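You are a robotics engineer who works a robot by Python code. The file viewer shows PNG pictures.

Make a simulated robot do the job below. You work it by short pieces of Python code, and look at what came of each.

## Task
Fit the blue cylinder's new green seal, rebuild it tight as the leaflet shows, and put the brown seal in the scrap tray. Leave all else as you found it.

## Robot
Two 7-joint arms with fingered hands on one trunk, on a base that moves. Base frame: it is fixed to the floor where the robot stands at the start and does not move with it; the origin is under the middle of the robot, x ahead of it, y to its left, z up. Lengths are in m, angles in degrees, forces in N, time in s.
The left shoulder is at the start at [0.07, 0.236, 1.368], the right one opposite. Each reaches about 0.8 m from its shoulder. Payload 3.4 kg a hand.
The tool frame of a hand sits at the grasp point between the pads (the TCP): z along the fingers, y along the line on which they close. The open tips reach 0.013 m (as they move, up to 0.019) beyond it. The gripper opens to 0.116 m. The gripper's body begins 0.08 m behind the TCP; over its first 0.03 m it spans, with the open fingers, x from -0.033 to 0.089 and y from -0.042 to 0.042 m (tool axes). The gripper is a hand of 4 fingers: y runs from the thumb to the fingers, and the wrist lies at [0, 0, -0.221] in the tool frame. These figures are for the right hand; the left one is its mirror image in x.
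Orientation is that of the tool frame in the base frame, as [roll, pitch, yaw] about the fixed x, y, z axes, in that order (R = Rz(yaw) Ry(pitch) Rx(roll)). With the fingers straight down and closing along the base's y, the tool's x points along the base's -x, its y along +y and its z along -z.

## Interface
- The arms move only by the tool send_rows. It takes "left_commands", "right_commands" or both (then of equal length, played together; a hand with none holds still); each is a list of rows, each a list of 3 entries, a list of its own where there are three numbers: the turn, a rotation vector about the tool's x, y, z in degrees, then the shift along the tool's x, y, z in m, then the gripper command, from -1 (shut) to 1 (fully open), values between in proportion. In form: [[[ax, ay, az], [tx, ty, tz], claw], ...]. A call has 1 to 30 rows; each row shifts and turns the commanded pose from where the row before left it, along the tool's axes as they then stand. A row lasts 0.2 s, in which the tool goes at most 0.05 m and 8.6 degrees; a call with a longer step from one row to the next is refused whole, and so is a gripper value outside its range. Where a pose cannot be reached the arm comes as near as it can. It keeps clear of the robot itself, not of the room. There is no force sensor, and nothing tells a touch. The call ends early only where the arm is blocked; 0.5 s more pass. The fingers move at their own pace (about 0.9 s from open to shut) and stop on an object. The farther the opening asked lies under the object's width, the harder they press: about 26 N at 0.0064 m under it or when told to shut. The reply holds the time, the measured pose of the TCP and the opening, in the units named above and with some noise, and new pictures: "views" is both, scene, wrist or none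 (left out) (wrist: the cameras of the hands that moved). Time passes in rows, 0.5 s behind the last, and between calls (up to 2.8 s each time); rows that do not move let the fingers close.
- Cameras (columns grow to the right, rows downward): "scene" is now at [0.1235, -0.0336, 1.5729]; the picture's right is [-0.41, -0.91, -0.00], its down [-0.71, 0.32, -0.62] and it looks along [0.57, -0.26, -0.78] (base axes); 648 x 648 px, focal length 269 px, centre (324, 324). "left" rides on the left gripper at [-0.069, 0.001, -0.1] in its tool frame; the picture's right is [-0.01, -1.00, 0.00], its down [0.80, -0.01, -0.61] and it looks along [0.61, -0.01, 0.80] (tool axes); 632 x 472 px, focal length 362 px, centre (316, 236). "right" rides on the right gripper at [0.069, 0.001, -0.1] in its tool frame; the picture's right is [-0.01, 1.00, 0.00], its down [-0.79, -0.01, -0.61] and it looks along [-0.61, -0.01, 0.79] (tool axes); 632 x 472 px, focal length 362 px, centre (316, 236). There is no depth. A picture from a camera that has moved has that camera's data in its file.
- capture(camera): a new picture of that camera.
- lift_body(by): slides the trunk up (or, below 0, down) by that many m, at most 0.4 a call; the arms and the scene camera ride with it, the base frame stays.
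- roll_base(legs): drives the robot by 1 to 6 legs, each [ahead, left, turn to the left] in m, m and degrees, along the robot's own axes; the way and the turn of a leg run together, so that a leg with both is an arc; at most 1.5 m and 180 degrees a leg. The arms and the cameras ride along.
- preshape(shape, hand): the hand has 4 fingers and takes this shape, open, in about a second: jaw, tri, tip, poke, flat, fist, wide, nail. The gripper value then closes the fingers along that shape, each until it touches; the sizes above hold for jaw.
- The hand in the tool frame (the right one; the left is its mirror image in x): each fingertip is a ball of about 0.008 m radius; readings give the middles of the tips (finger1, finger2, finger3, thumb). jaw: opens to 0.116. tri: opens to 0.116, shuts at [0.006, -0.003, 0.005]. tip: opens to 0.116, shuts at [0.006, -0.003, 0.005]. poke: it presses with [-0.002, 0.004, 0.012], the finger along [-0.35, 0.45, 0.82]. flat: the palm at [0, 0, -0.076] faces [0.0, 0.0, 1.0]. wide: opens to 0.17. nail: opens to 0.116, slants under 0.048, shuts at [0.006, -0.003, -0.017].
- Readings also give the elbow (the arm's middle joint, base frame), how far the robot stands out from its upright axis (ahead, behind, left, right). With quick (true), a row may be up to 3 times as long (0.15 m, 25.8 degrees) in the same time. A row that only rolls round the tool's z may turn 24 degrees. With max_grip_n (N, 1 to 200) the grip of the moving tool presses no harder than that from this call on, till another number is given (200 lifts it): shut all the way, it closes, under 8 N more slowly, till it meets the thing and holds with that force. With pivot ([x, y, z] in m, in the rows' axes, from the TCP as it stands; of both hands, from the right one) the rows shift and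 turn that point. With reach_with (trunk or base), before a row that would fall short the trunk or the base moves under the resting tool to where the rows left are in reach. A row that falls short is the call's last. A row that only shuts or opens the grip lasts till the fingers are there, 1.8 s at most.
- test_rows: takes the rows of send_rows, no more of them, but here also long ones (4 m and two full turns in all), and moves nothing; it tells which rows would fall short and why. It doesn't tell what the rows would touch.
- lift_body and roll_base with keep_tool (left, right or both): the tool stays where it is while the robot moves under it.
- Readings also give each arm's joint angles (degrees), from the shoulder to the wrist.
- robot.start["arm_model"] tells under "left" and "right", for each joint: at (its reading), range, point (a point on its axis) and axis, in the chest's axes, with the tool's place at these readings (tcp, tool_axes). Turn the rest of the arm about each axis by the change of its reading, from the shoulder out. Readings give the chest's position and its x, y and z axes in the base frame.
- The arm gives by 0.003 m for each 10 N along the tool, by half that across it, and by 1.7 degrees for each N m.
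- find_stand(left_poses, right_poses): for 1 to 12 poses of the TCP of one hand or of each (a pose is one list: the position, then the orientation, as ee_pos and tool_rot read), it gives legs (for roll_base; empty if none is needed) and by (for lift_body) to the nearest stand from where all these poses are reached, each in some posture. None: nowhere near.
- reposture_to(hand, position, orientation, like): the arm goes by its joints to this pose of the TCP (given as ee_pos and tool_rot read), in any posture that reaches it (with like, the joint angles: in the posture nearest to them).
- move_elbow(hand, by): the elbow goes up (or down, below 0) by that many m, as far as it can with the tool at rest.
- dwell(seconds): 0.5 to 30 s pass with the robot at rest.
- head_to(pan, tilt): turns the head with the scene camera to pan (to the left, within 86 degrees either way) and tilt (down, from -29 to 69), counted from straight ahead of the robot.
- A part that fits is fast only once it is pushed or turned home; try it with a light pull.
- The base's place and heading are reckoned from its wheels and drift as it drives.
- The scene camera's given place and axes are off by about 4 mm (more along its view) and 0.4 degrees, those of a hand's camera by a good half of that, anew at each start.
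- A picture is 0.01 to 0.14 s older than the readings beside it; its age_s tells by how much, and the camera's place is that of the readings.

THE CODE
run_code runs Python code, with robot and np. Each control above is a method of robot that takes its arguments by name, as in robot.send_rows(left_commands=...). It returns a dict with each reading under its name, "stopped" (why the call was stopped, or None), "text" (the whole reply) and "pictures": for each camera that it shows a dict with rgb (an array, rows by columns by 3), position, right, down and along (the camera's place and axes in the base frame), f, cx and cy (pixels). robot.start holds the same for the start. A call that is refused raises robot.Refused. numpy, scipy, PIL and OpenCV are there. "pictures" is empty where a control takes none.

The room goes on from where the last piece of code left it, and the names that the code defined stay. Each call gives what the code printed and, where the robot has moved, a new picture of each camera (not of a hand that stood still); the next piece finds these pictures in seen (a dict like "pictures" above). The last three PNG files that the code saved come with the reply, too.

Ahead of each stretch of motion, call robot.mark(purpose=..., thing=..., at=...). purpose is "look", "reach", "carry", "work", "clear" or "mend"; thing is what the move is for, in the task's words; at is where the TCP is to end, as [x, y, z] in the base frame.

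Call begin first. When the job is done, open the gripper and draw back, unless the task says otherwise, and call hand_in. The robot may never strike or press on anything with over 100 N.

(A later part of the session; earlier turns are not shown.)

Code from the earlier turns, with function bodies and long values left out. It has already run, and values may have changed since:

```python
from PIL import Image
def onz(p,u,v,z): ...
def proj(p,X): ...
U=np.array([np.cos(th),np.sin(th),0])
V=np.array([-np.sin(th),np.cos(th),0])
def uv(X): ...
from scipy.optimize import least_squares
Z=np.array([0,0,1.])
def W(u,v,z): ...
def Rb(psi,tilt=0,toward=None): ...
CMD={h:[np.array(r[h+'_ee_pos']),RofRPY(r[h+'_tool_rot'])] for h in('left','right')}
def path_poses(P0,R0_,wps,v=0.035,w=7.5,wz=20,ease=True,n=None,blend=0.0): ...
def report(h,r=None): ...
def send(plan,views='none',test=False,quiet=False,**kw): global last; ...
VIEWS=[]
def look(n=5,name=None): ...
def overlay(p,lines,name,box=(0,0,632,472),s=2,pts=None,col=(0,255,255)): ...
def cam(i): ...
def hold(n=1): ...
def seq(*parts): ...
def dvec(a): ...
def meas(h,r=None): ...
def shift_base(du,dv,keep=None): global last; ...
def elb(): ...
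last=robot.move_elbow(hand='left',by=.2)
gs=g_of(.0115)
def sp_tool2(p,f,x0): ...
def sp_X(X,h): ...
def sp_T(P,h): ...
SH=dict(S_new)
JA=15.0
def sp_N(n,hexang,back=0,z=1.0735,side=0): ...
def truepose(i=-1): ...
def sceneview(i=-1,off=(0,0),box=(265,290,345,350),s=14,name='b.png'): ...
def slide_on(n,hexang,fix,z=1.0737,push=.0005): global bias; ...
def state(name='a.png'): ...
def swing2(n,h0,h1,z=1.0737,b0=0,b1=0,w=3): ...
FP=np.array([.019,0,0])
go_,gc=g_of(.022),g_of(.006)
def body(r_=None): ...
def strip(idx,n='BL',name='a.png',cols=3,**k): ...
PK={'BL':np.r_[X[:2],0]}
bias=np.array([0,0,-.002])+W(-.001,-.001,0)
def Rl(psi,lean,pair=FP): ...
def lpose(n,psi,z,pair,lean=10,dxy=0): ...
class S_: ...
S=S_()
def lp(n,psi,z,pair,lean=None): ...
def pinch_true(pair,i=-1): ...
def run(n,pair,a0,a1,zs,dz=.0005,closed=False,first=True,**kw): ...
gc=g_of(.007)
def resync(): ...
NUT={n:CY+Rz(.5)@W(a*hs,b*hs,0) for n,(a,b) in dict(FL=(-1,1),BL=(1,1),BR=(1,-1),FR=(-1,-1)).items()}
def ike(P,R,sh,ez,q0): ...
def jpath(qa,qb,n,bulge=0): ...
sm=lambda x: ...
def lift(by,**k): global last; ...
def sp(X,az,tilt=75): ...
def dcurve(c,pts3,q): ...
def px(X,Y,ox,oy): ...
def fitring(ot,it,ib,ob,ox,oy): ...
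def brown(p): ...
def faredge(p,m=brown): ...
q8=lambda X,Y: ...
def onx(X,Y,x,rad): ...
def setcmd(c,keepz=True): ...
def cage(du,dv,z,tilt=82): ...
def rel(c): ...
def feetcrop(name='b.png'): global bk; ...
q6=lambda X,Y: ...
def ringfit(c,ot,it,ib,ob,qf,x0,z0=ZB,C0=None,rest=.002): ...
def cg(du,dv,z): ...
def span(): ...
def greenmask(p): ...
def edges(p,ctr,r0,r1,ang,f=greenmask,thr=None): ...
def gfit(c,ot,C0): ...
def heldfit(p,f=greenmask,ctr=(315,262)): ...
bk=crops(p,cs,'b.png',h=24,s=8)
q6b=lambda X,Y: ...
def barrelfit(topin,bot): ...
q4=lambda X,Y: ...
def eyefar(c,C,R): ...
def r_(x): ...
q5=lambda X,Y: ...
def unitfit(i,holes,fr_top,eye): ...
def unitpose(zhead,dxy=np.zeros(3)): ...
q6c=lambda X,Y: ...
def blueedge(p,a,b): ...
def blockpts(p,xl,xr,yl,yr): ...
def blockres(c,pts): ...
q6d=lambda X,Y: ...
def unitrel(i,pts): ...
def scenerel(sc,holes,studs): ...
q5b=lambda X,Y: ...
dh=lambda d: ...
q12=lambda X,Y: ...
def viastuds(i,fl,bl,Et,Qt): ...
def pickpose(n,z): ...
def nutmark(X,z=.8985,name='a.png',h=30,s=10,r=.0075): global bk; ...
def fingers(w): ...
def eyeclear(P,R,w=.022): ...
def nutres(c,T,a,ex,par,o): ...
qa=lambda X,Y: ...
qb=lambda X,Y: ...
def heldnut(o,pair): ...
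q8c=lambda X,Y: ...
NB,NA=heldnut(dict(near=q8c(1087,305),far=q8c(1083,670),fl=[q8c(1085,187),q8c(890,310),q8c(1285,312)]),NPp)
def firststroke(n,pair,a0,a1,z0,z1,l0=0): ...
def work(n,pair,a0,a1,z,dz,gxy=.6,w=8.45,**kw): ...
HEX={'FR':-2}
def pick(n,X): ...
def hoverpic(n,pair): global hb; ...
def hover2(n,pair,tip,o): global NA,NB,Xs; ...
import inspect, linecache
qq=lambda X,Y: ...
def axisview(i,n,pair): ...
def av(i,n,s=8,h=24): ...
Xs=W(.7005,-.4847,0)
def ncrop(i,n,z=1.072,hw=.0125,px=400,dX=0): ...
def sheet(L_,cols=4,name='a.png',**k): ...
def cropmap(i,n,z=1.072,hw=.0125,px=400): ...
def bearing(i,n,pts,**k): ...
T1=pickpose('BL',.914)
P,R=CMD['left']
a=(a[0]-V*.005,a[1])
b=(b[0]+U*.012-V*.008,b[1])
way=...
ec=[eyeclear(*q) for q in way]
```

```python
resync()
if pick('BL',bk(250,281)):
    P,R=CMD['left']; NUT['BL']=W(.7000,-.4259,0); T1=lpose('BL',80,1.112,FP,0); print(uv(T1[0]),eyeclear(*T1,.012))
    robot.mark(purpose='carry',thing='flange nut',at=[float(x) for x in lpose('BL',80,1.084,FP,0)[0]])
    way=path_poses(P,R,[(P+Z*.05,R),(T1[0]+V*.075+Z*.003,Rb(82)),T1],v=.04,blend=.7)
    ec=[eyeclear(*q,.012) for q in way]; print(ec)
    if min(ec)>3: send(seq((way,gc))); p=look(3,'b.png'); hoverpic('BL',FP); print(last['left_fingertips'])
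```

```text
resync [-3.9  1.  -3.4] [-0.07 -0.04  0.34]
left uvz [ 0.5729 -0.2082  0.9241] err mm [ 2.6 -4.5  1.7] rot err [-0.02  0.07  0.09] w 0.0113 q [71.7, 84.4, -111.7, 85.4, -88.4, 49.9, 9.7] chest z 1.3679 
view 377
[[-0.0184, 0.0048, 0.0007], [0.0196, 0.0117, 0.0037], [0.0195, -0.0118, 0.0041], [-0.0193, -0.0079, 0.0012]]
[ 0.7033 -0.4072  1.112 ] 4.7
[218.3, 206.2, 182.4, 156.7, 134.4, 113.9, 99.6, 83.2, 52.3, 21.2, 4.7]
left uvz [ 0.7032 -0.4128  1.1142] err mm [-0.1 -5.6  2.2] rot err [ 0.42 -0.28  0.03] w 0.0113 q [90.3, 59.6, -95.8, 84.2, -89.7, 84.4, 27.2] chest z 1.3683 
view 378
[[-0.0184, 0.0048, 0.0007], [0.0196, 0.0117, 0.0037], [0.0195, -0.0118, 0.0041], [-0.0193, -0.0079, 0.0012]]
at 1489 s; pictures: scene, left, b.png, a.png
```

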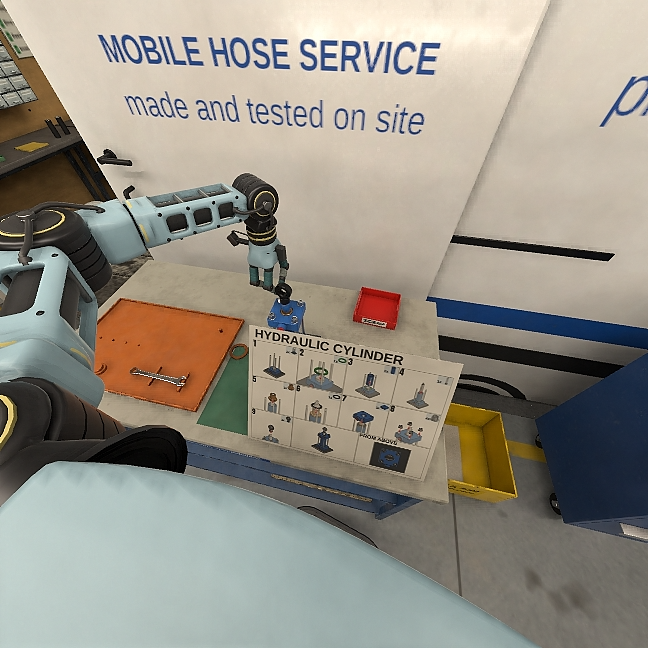

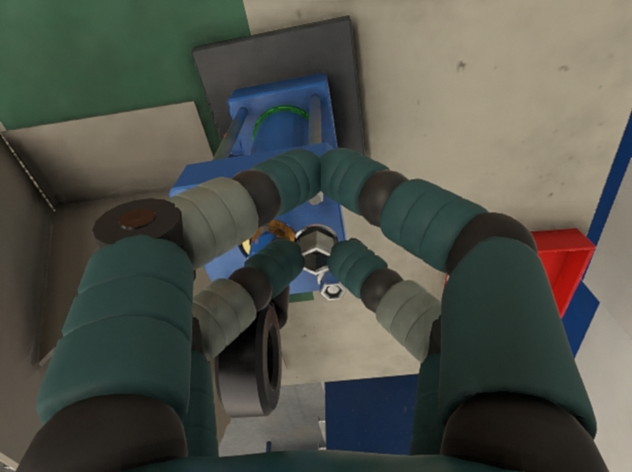

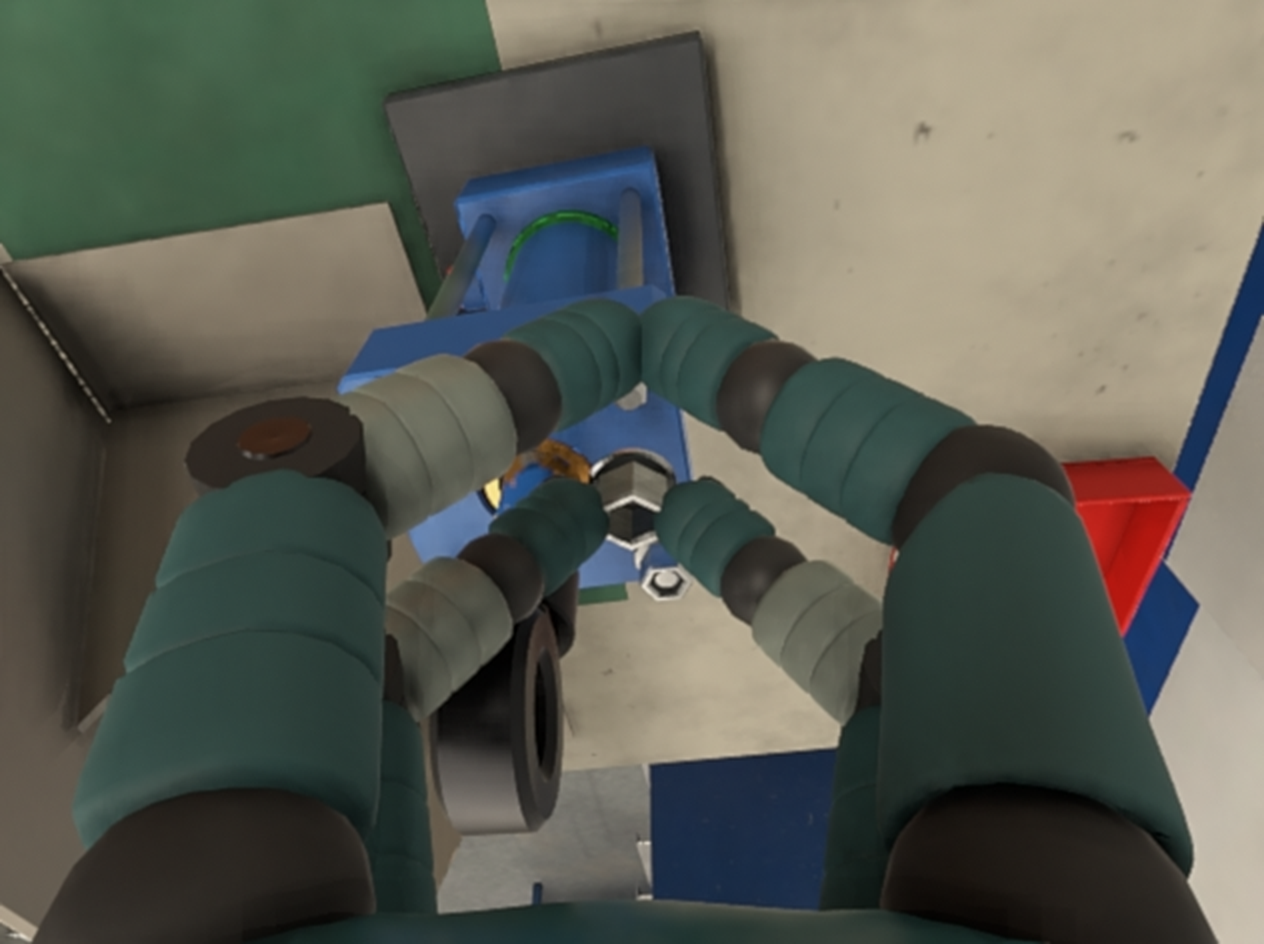

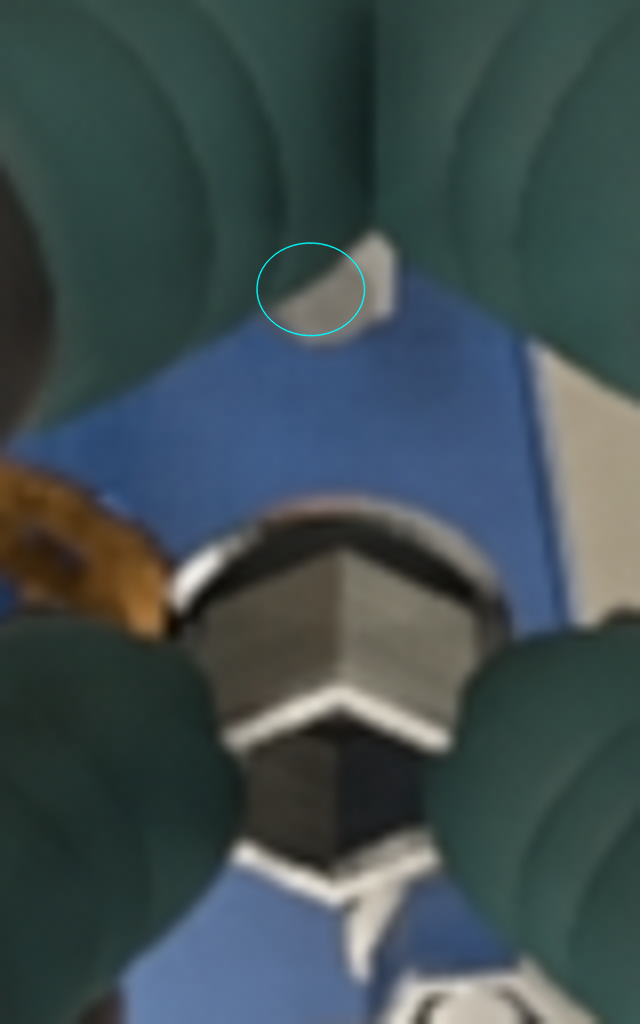

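```python
hover2('BL',FP,(324,302),dict(near=(340,685),far=(338,908),low=(341,547),fl=[(340,495),(168,598),(509,612)]))
```

```text
[ 0.7006 -0.4268  0.    ] [ 0.7    -0.4259  0.    ]
nut top [19.6 -0.8  2.9] tilt [-2.9  0.3] bottom [18.9 -0.7 15.4] [ 0.1 -0.5 -0.1 -0.2 -0.2  1.5 -0.4 -0.6 -0.8  0.3  0.1]
[ -0.0961   4.1056 -20.5636]
left uvz [ 0.7062 -0.4058  1.0933] err mm [ 3.  -2.7  1.9] rot err [ 0.37 -0.15  0.23] w 0.0113 q [88.0, 59.5, -96.4, 82.6, -90.3, 81.8, 25.8] chest z 1.3683 
view 379
1490.5 err [ 3.  -2.7  1.9] chest [ 0.1172 -0.6511  1.3683] [-0.0331, -0.6636, -24.9] tilt [ 2.8 -0.7]
at 1490 s; pictures: scene, left, a.png
```

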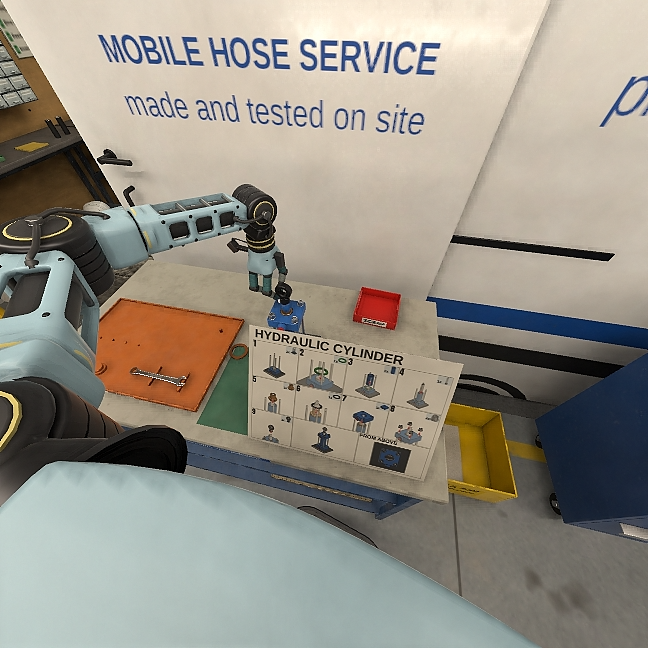

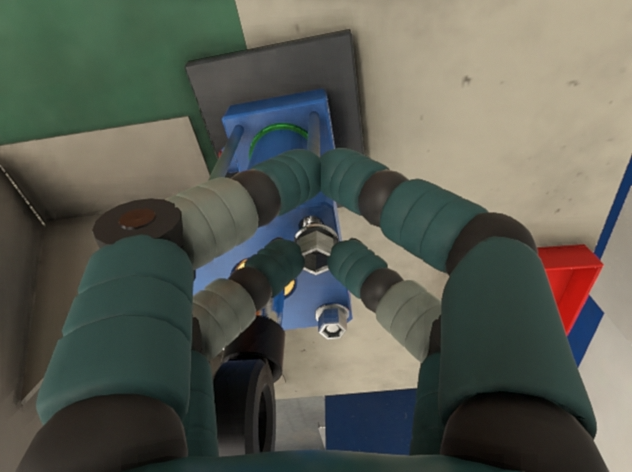

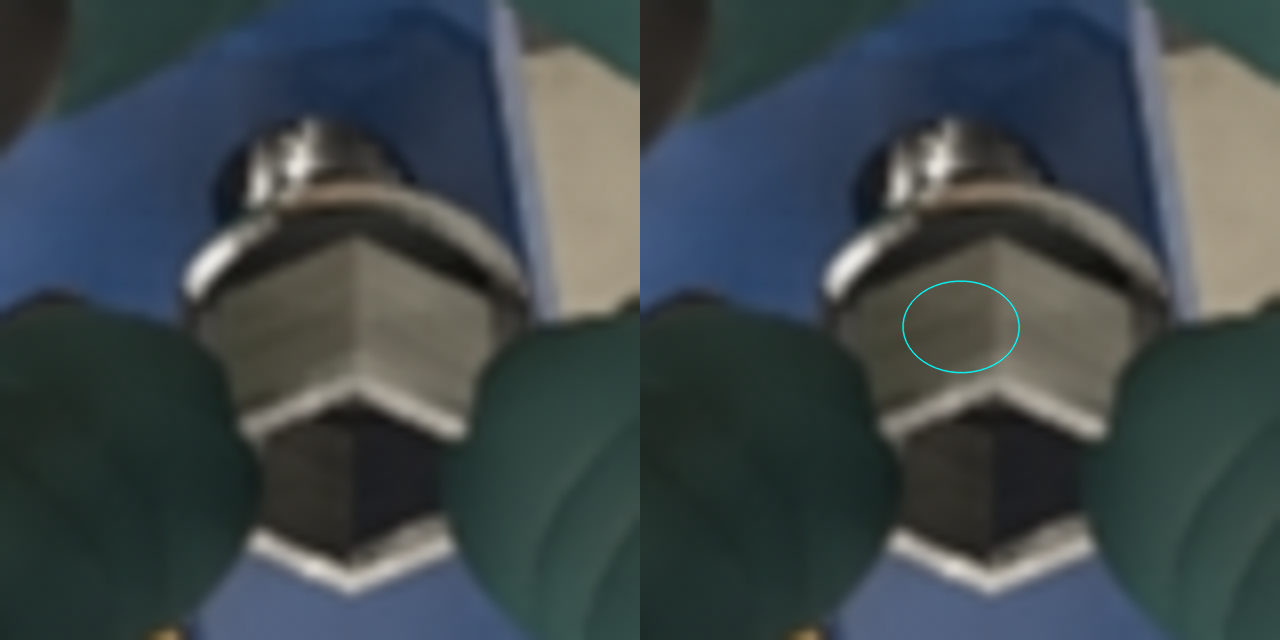

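```python
c=cam(379); e=bk(315,116,1.063); toward=-c['R'][:,0]*[1,1,0]; Xh=e-toward*(.0053-.0013); print(uv(Xh).round(4),uv(Xs).round(4),uv(c['P']+c['R']@NB).round(4))
Xs=(2*Xh+Xs)/3; P,R=CMD['left']; d=Xs+Z*1.0692-(c['P']+c['R']@NB); print(uv(d)*1000)
send(seq(([(P+d*[1,1,0],R),(P+d*[1,1,.1],R)],gc)),quiet=True); look(3); VIEWS[-1]['load']=20; c=cam(len(VIEWS)-1); print(uv(c['P']+c['R']@NB).round(4)); nutmark(Xs,1.0746,r=.003,h=40,s=8)
```

```text
[ 0.7004 -0.4254  0.    ] [ 0.7006 -0.4268  0.    ] [ 0.7028 -0.4238  1.0775]
[-2.347  -2.0689 -8.2729]
view 380
[ 0.7006 -0.4273  1.0777]
at 1491 s; pictures: scene, a.png
```

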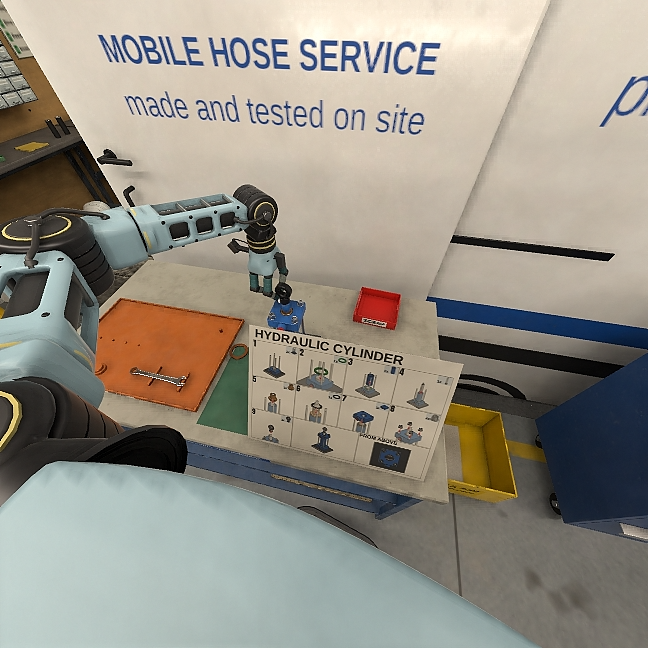

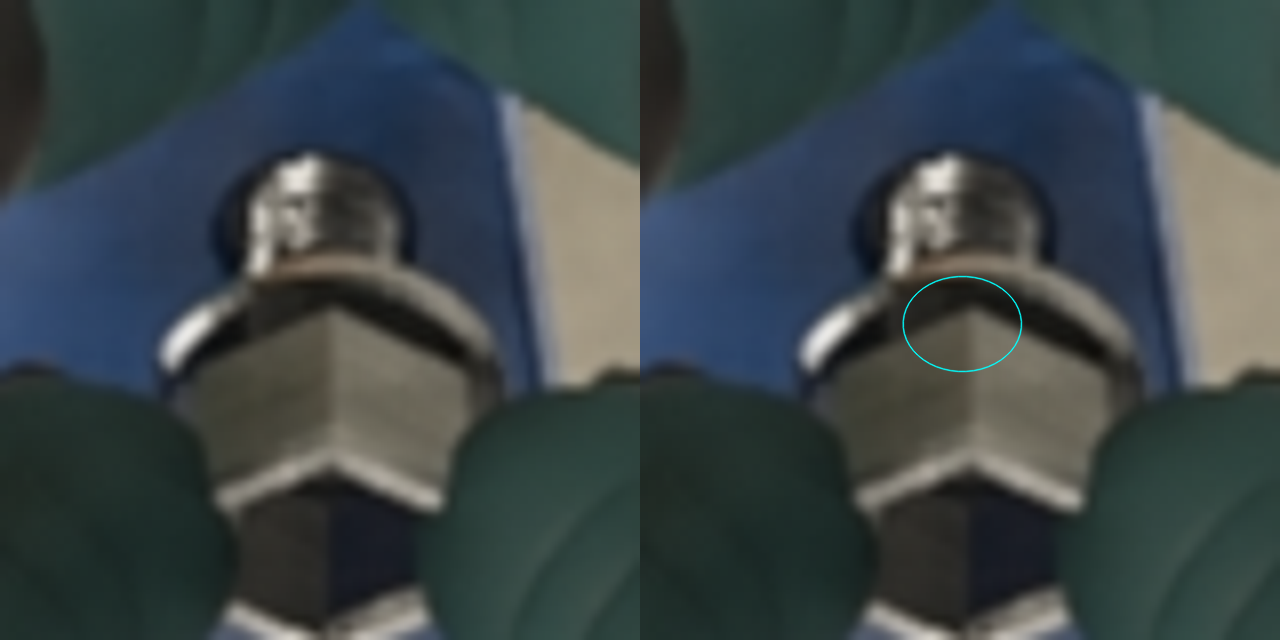

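```python
e=bk(322,151,1.063); Xh=e-toward*(.0053-.0013); print(uv(Xh).round(4))
Xs=(2*Xh+Xs)/3; P,R=CMD['left']; d=Xs+Z*1.0692-(c['P']+c['R']@NB); print(uv(d)*1000)
send(seq(([(P+d*[1,1,.05],R),(P+d*[1,1,.3],R),(P+d*[1,1,.65],R),(P+d,R)],gc)),quiet=True); body(); look(3); print(uv(truepose()[0]+truepose()[1]@NB),last['left_fingertips'])
Image.fromarray(np.hstack([overlay(VIEWS[k],[],None,(269,195,359,295),7) for k in(380,len(VIEWS)-1)])).save('a.png')
```

```text
[ 0.7002 -0.4269  0.    ]
[-0.2979  0.6768 -8.4712]
1492.2 err [ 2.7 -3.1  0.7] chest [ 0.1187 -0.6504  1.3689] [-0.0331, -0.6636, -24.9] tilt [ 3.5 -0.8]
view 381
[ 0.6994 -0.4262  1.0679] [[-0.0184, 0.0048, 0.0007], [0.0188, 0.0106, 0.0041], [0.0192, -0.0128, 0.0036], [-0.0193, -0.0079, 0.0012]]
at 1493 s; pictures: scene, left, a.png
```

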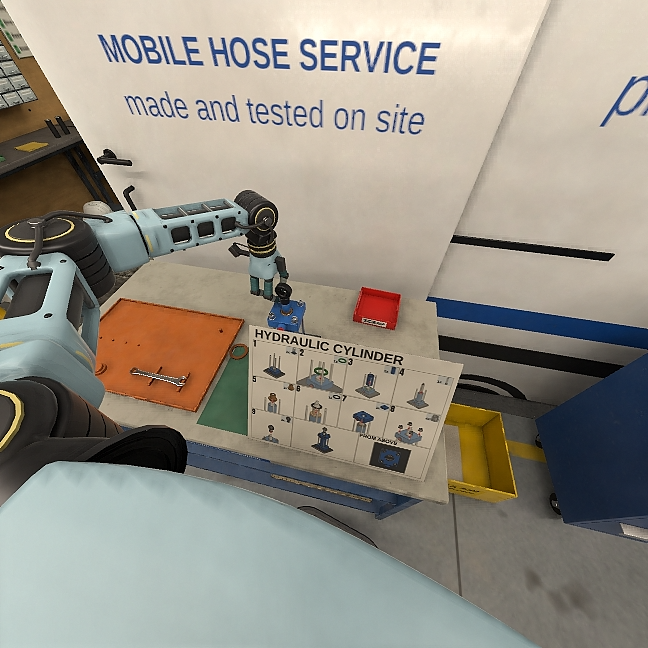

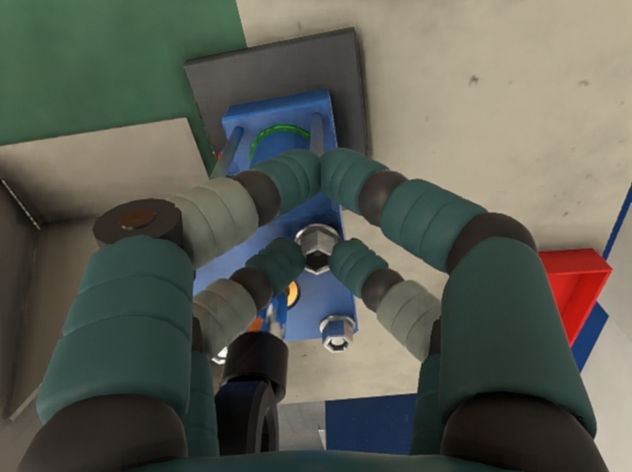

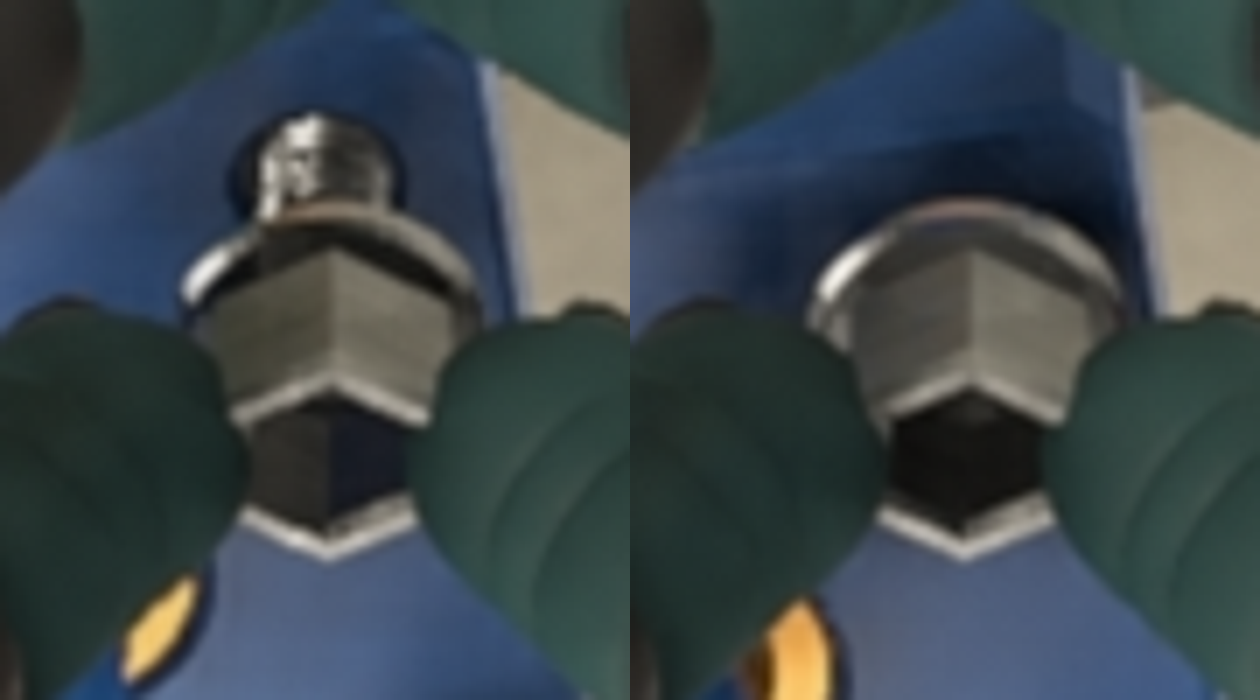

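```python
VIEWS[381]['load']=20; c=cam(381); Xn=(c['P']+c['R']@NB)*[1,1,0]; print(uv(Xn),uv(pinch_true(FP)))
NUT['BL']=W(.7001,-.4263,0); Pc,Rc=CMD['left']; S.off=Pc+Rc@(FP+[0,0,.005])-(c['P']+c['R']@(FP+[0,0,.005])); print(uv(S.off)*1000)
CMD['left'][0]=CMD['left'][0]-S.off; S.off=np.zeros(3)
firststroke('BL',FP,80,-18,1.0838,1.0826)
overlay(VIEWS[-1],[],'a.png',(269,195,359,295),7)
```

```text
[ 0.6997 -0.4262  0.    ] [ 0.6987 -0.4262  1.0833]
[-1.7297  3.0338 -0.9817]
1497.0 err [ 1.3 -0.1  0.5] chest [ 0.1186 -0.6499  1.3712] [-0.0331, -0.6636, -24.9] tilt [ 3.1 -0.7]
view 382
[ 0.7012 -0.4262  1.0831] [[-0.0184, 0.0048, 0.0007], [0.0189, 0.0118, 0.0041], [0.0192, -0.0105, 0.0022], [-0.0193, -0.0079, 0.0012]]
at 1498 s; pictures: scene, left, a.png
```

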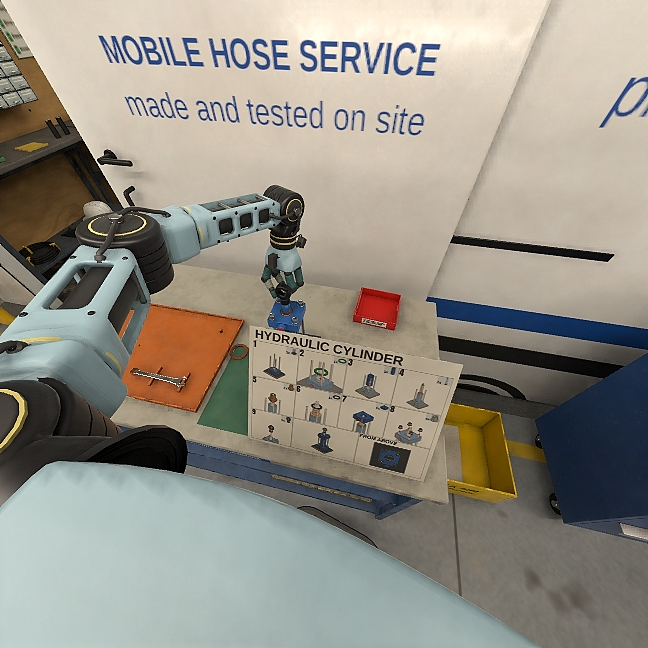

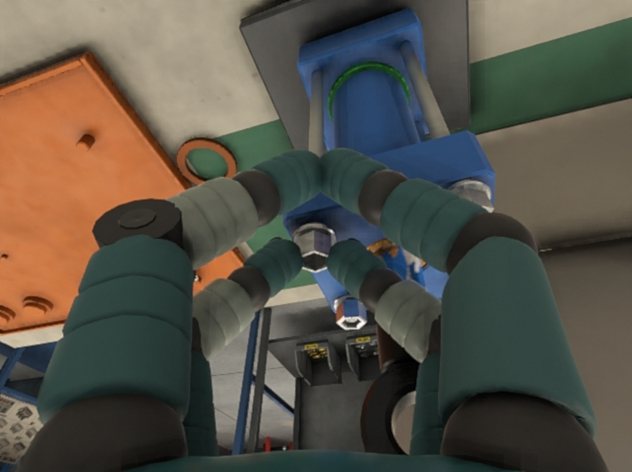

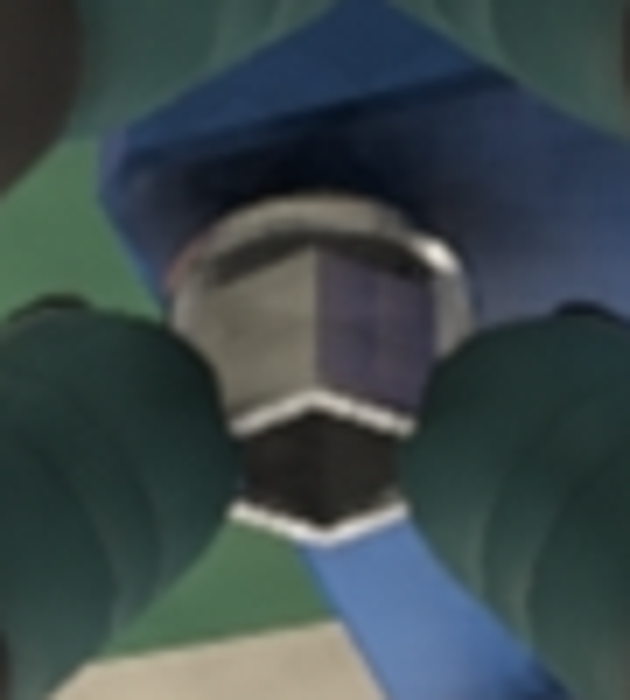

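```python
robot.mark(purpose='work',thing='flange nut',at=[float(x) for x in lp('BL',-18,1.080,FP)[0]])
io,ic=run('BL',FP,102,-18,[1.0812-.0004*k for k in range(7)],first=False,dz=-.0005); strip(io+ic,'BL',h=30,z=1.074,cols=4,s=6); print([uv(pinch_true(FP,i)).round(4).tolist() for i in io+ic])
```

```text
view 383
  t 1504.9 off [-0.5  0.6 -1.1] end [   0.6    1.2 1080.4] gap 8.2 mid 0.3 tilt [ 2.1 -0.4]
view 384
  t 1516.9 off [-0.7 -0.5 -0.8] end [   0.5   -0.8 1080.4] gap 8.3 mid 0.4 tilt [ 2.9 -0.4]
view 385
  t 1524.6 off [-0.9  0.6 -0.8] end [   0.9   -0.  1079.5] gap 8.6 mid -0.3 tilt [ 2.3 -0.7]
view 386
  t 1532.3 off [-1.3  0.7 -0.4] end [   0.9   -0.  1078.9] gap 7.7 mid -1.0 tilt [ 3.  -0.9]
view 387
  t 1540.0 off [-1.2  1.1 -0.3] end [   1.6   -2.9 1078.5] gap 9.0 mid 1.7 tilt [ 2.6 -1.1]
view 388
  t 1548.4 off [-1.7  1.5 -0.2] end [  -0.3    0.  1079.2] gap 8.7 mid -0.0 tilt [ 2.1 -1. ]
view 389
  t 1556.3 off [-2.2  0.9  0.2] end [   0.9   -0.7 1078.7] gap 9.2 mid 0.8 tilt [ 2.3 -0.9]
view 390
[[0.7009, -0.4274, 1.0838], [0.7005, -0.4244, 1.081], [0.7005, -0.4281, 1.0813], [0.7007, -0.4265, 1.0802], [0.6999, -0.4269, 1.0802], [0.701, -0.427, 1.0799], [0.701, -0.4254, 1.0789], [0.701, -0.4271, 1.0784]]
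at 1556 s; pictures: scene, left, a.png
```

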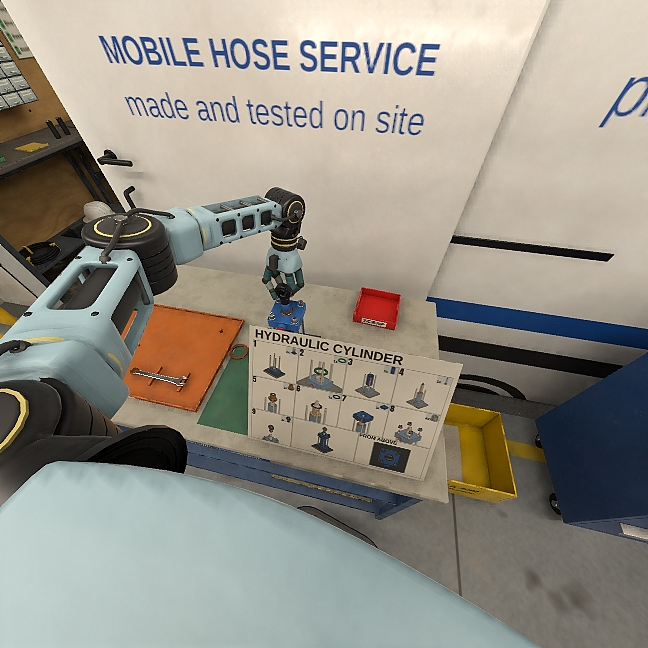

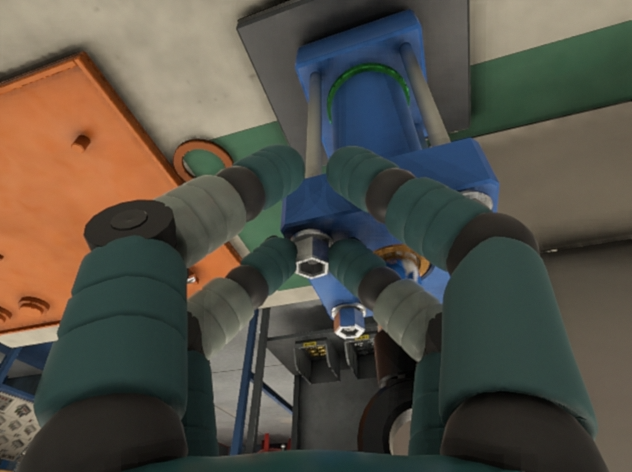

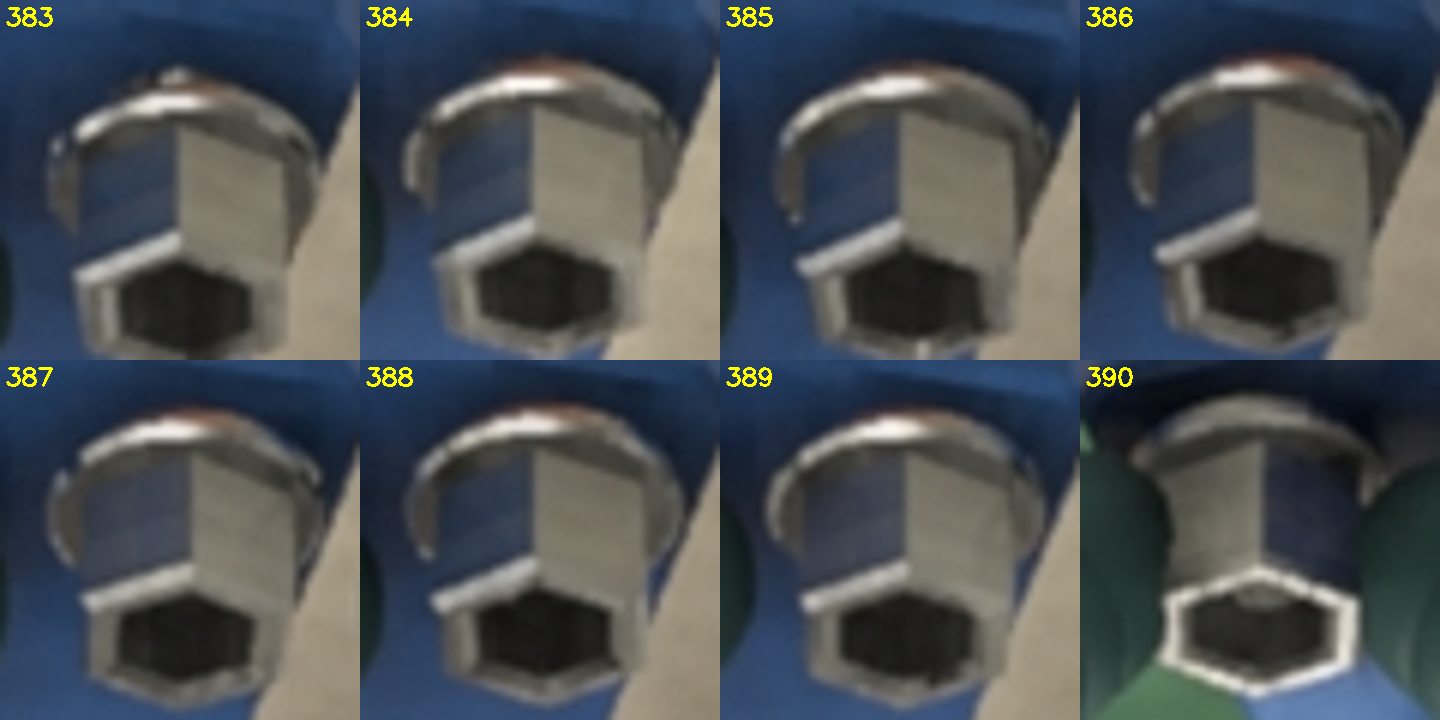

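```python
NUT['BL']=W(.7003,-.4265,0)
io,ic=run('BL',FP,102,-18,[max(1.0779,1.0786-.0002*k) for k in range(7)],first=False,dz=-.0004,closed=True); strip(ic+[io[-1]],'BL',h=30,z=1.073,cols=4,s=6.6); print([uv(pinch_true(FP,i)).round(4).tolist() for i in ic])
```

```text
view 391
  t 1564.4 off [-2.1  1.1  1. ] end [   2.1   -1.8 1079.5] gap 11.5 mid 0.8 tilt [ 2.5 -0.8]
view 392
view 393
  t 1571.8 off [-2.6  0.8  0.9] end [   0.1   -1.7 1079.2] gap 9.4 mid 0.6 tilt [ 2.4 -0.9]
view 394
view 395
  t 1580.0 off [-2.5  1.9  1.2] end [   2.4   -1.4 1077.4] gap 9.5 mid 1.0 tilt [ 1.9 -1. ]
view 396
view 397
  t 1588.1 off [-3.1  2.7  2.1] end [   0.2   -0.5 1077.9] gap 9.5 mid 1.5 tilt [ 2.2 -1.1]
view 398
view 399
  t 1596.0 off [-3.4  3.4  2.6] end [   2.5   -1.1 1078.9] gap 10.9 mid 1.8 tilt [ 2.2 -1.1]
view 400
view 401
  t 1603.9 off [-2.8  3.6  3.2] end [   1.8   -0.9 1079. ] gap 9.4 mid 0.5 tilt [ 2.1 -1.3]
view 402
view 403
  t 1612.0 off [-3.6  4.   3.7] end [   1.1   -0.1 1078.5] gap 9.4 mid 1.3 tilt [ 2.5 -1.2]
view 404
[[0.7015, -0.4282, 1.0798], [0.7014, -0.4278, 1.0782], [0.7027, -0.4279, 1.0787], [0.7008, -0.4272, 1.0777], [0.7029, -0.4274, 1.0793], [0.7024, -0.4271, 1.0781], [0.7007, -0.4266, 1.0782]]
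at 1612 s; pictures: scene, a.png
```

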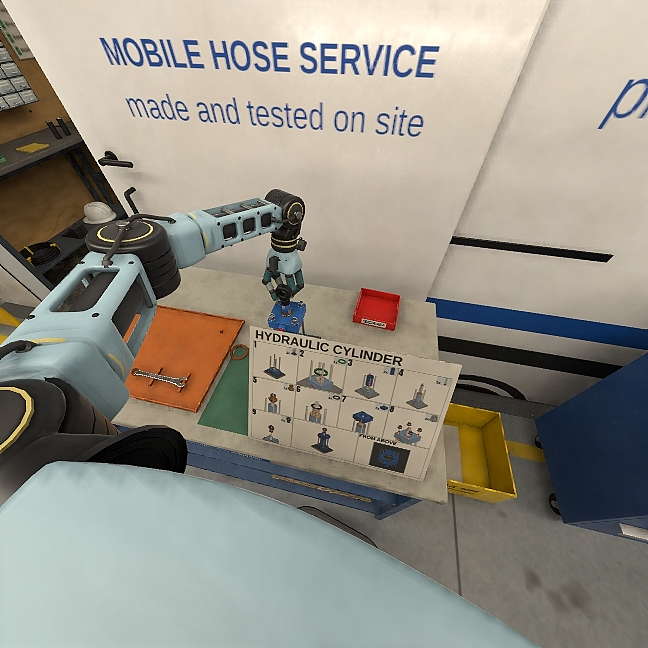

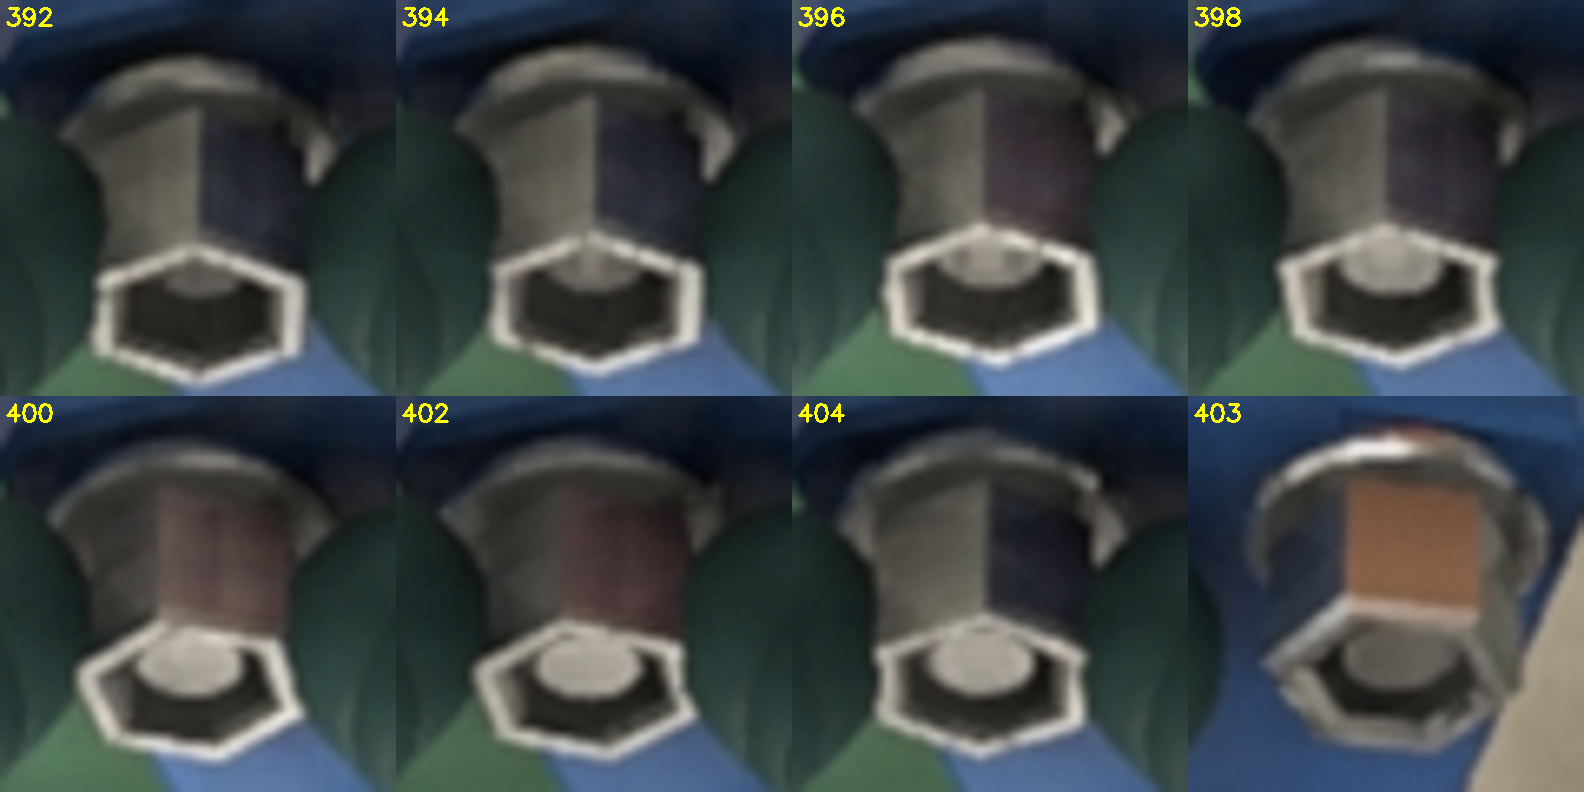

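```python
HEX['BL']=42
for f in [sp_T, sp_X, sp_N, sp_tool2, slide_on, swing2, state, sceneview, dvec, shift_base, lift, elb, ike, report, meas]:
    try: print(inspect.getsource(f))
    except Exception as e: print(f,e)
print(SH, JA, bias, gs)
ks=sorted([k for k in linecache.cache if k.startswith('code')],key=lambda k:int(k[4:]))
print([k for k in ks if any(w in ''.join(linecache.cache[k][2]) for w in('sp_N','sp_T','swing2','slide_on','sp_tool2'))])
```

```text
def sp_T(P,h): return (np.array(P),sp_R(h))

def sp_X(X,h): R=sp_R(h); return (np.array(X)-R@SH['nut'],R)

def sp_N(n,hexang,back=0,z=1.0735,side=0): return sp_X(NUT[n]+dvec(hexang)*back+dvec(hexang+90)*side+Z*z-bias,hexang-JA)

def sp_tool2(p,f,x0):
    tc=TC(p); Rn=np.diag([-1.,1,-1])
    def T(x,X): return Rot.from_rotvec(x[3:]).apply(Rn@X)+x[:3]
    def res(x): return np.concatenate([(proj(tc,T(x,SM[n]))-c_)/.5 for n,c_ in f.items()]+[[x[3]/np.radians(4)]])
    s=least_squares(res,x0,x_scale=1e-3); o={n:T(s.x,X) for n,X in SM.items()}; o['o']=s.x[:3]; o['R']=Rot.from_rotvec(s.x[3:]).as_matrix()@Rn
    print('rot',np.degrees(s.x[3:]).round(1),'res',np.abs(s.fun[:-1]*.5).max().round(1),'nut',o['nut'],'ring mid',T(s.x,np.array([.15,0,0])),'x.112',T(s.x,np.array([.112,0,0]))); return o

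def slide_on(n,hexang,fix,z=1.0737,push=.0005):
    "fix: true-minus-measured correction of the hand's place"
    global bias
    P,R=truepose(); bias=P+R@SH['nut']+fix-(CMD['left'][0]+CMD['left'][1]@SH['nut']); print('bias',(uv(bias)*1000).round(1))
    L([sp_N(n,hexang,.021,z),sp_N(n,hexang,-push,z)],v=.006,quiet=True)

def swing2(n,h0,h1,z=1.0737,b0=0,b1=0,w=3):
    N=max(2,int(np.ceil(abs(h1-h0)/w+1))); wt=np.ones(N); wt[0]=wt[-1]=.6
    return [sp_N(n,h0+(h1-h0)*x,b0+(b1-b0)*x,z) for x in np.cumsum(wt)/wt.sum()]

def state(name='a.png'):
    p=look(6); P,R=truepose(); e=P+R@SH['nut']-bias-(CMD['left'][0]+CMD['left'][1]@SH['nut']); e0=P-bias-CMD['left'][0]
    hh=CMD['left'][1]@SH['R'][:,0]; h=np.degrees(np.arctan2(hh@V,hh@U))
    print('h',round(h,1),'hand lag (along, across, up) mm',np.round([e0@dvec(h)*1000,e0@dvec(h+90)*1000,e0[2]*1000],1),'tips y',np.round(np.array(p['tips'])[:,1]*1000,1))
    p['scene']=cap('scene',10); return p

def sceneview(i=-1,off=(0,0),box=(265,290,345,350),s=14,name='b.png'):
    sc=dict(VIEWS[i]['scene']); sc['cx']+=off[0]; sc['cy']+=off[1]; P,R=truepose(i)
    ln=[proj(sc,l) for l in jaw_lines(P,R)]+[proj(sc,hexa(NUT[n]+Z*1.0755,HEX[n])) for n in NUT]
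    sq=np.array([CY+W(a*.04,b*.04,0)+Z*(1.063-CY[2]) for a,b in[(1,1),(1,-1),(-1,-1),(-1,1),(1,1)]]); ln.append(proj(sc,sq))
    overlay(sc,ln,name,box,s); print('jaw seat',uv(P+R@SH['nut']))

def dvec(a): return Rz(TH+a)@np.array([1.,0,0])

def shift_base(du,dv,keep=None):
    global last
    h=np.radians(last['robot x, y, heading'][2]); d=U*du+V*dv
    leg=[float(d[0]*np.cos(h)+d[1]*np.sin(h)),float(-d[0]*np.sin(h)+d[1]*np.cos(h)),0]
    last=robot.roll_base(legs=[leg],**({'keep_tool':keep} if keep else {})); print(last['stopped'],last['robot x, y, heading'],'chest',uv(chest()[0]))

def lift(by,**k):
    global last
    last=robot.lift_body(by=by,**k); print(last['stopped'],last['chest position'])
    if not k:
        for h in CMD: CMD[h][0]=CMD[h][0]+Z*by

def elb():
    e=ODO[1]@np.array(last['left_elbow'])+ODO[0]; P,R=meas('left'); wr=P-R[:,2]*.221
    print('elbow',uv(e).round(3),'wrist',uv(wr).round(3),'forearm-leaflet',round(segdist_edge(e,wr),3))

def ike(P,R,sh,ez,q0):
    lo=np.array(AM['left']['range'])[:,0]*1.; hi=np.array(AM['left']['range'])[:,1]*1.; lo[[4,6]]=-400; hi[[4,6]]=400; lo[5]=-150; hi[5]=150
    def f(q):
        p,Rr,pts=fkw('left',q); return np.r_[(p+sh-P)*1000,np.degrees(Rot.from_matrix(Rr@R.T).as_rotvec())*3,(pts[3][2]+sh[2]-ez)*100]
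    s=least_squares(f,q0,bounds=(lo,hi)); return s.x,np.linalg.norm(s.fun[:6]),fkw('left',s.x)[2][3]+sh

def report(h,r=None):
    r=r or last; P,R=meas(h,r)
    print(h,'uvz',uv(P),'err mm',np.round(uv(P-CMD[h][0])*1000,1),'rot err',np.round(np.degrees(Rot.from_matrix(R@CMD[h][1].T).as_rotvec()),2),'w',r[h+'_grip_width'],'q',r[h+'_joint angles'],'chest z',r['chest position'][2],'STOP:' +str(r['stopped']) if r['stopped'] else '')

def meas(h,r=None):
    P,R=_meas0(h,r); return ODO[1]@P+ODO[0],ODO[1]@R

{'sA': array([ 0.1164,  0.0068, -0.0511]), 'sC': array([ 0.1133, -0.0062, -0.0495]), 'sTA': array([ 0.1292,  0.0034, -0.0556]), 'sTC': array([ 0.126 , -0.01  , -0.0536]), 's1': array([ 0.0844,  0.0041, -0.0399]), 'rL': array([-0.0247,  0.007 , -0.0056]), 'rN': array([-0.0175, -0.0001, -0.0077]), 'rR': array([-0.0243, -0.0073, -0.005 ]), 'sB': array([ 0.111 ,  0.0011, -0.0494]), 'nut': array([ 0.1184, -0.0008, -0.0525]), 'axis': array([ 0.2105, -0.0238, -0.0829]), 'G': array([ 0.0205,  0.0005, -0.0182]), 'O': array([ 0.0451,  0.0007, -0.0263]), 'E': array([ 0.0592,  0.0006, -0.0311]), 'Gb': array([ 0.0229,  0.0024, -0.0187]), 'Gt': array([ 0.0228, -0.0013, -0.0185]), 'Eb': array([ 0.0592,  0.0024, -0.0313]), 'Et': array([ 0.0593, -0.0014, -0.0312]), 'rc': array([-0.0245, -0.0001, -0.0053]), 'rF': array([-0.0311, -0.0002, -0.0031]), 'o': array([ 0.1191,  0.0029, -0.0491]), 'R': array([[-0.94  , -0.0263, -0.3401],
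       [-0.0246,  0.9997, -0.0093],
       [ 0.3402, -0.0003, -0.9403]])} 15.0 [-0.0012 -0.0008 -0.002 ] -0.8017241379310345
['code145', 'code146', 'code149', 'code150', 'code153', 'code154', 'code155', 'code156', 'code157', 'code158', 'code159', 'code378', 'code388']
at 1612 s; pictures: none, as the robot has not moved
```

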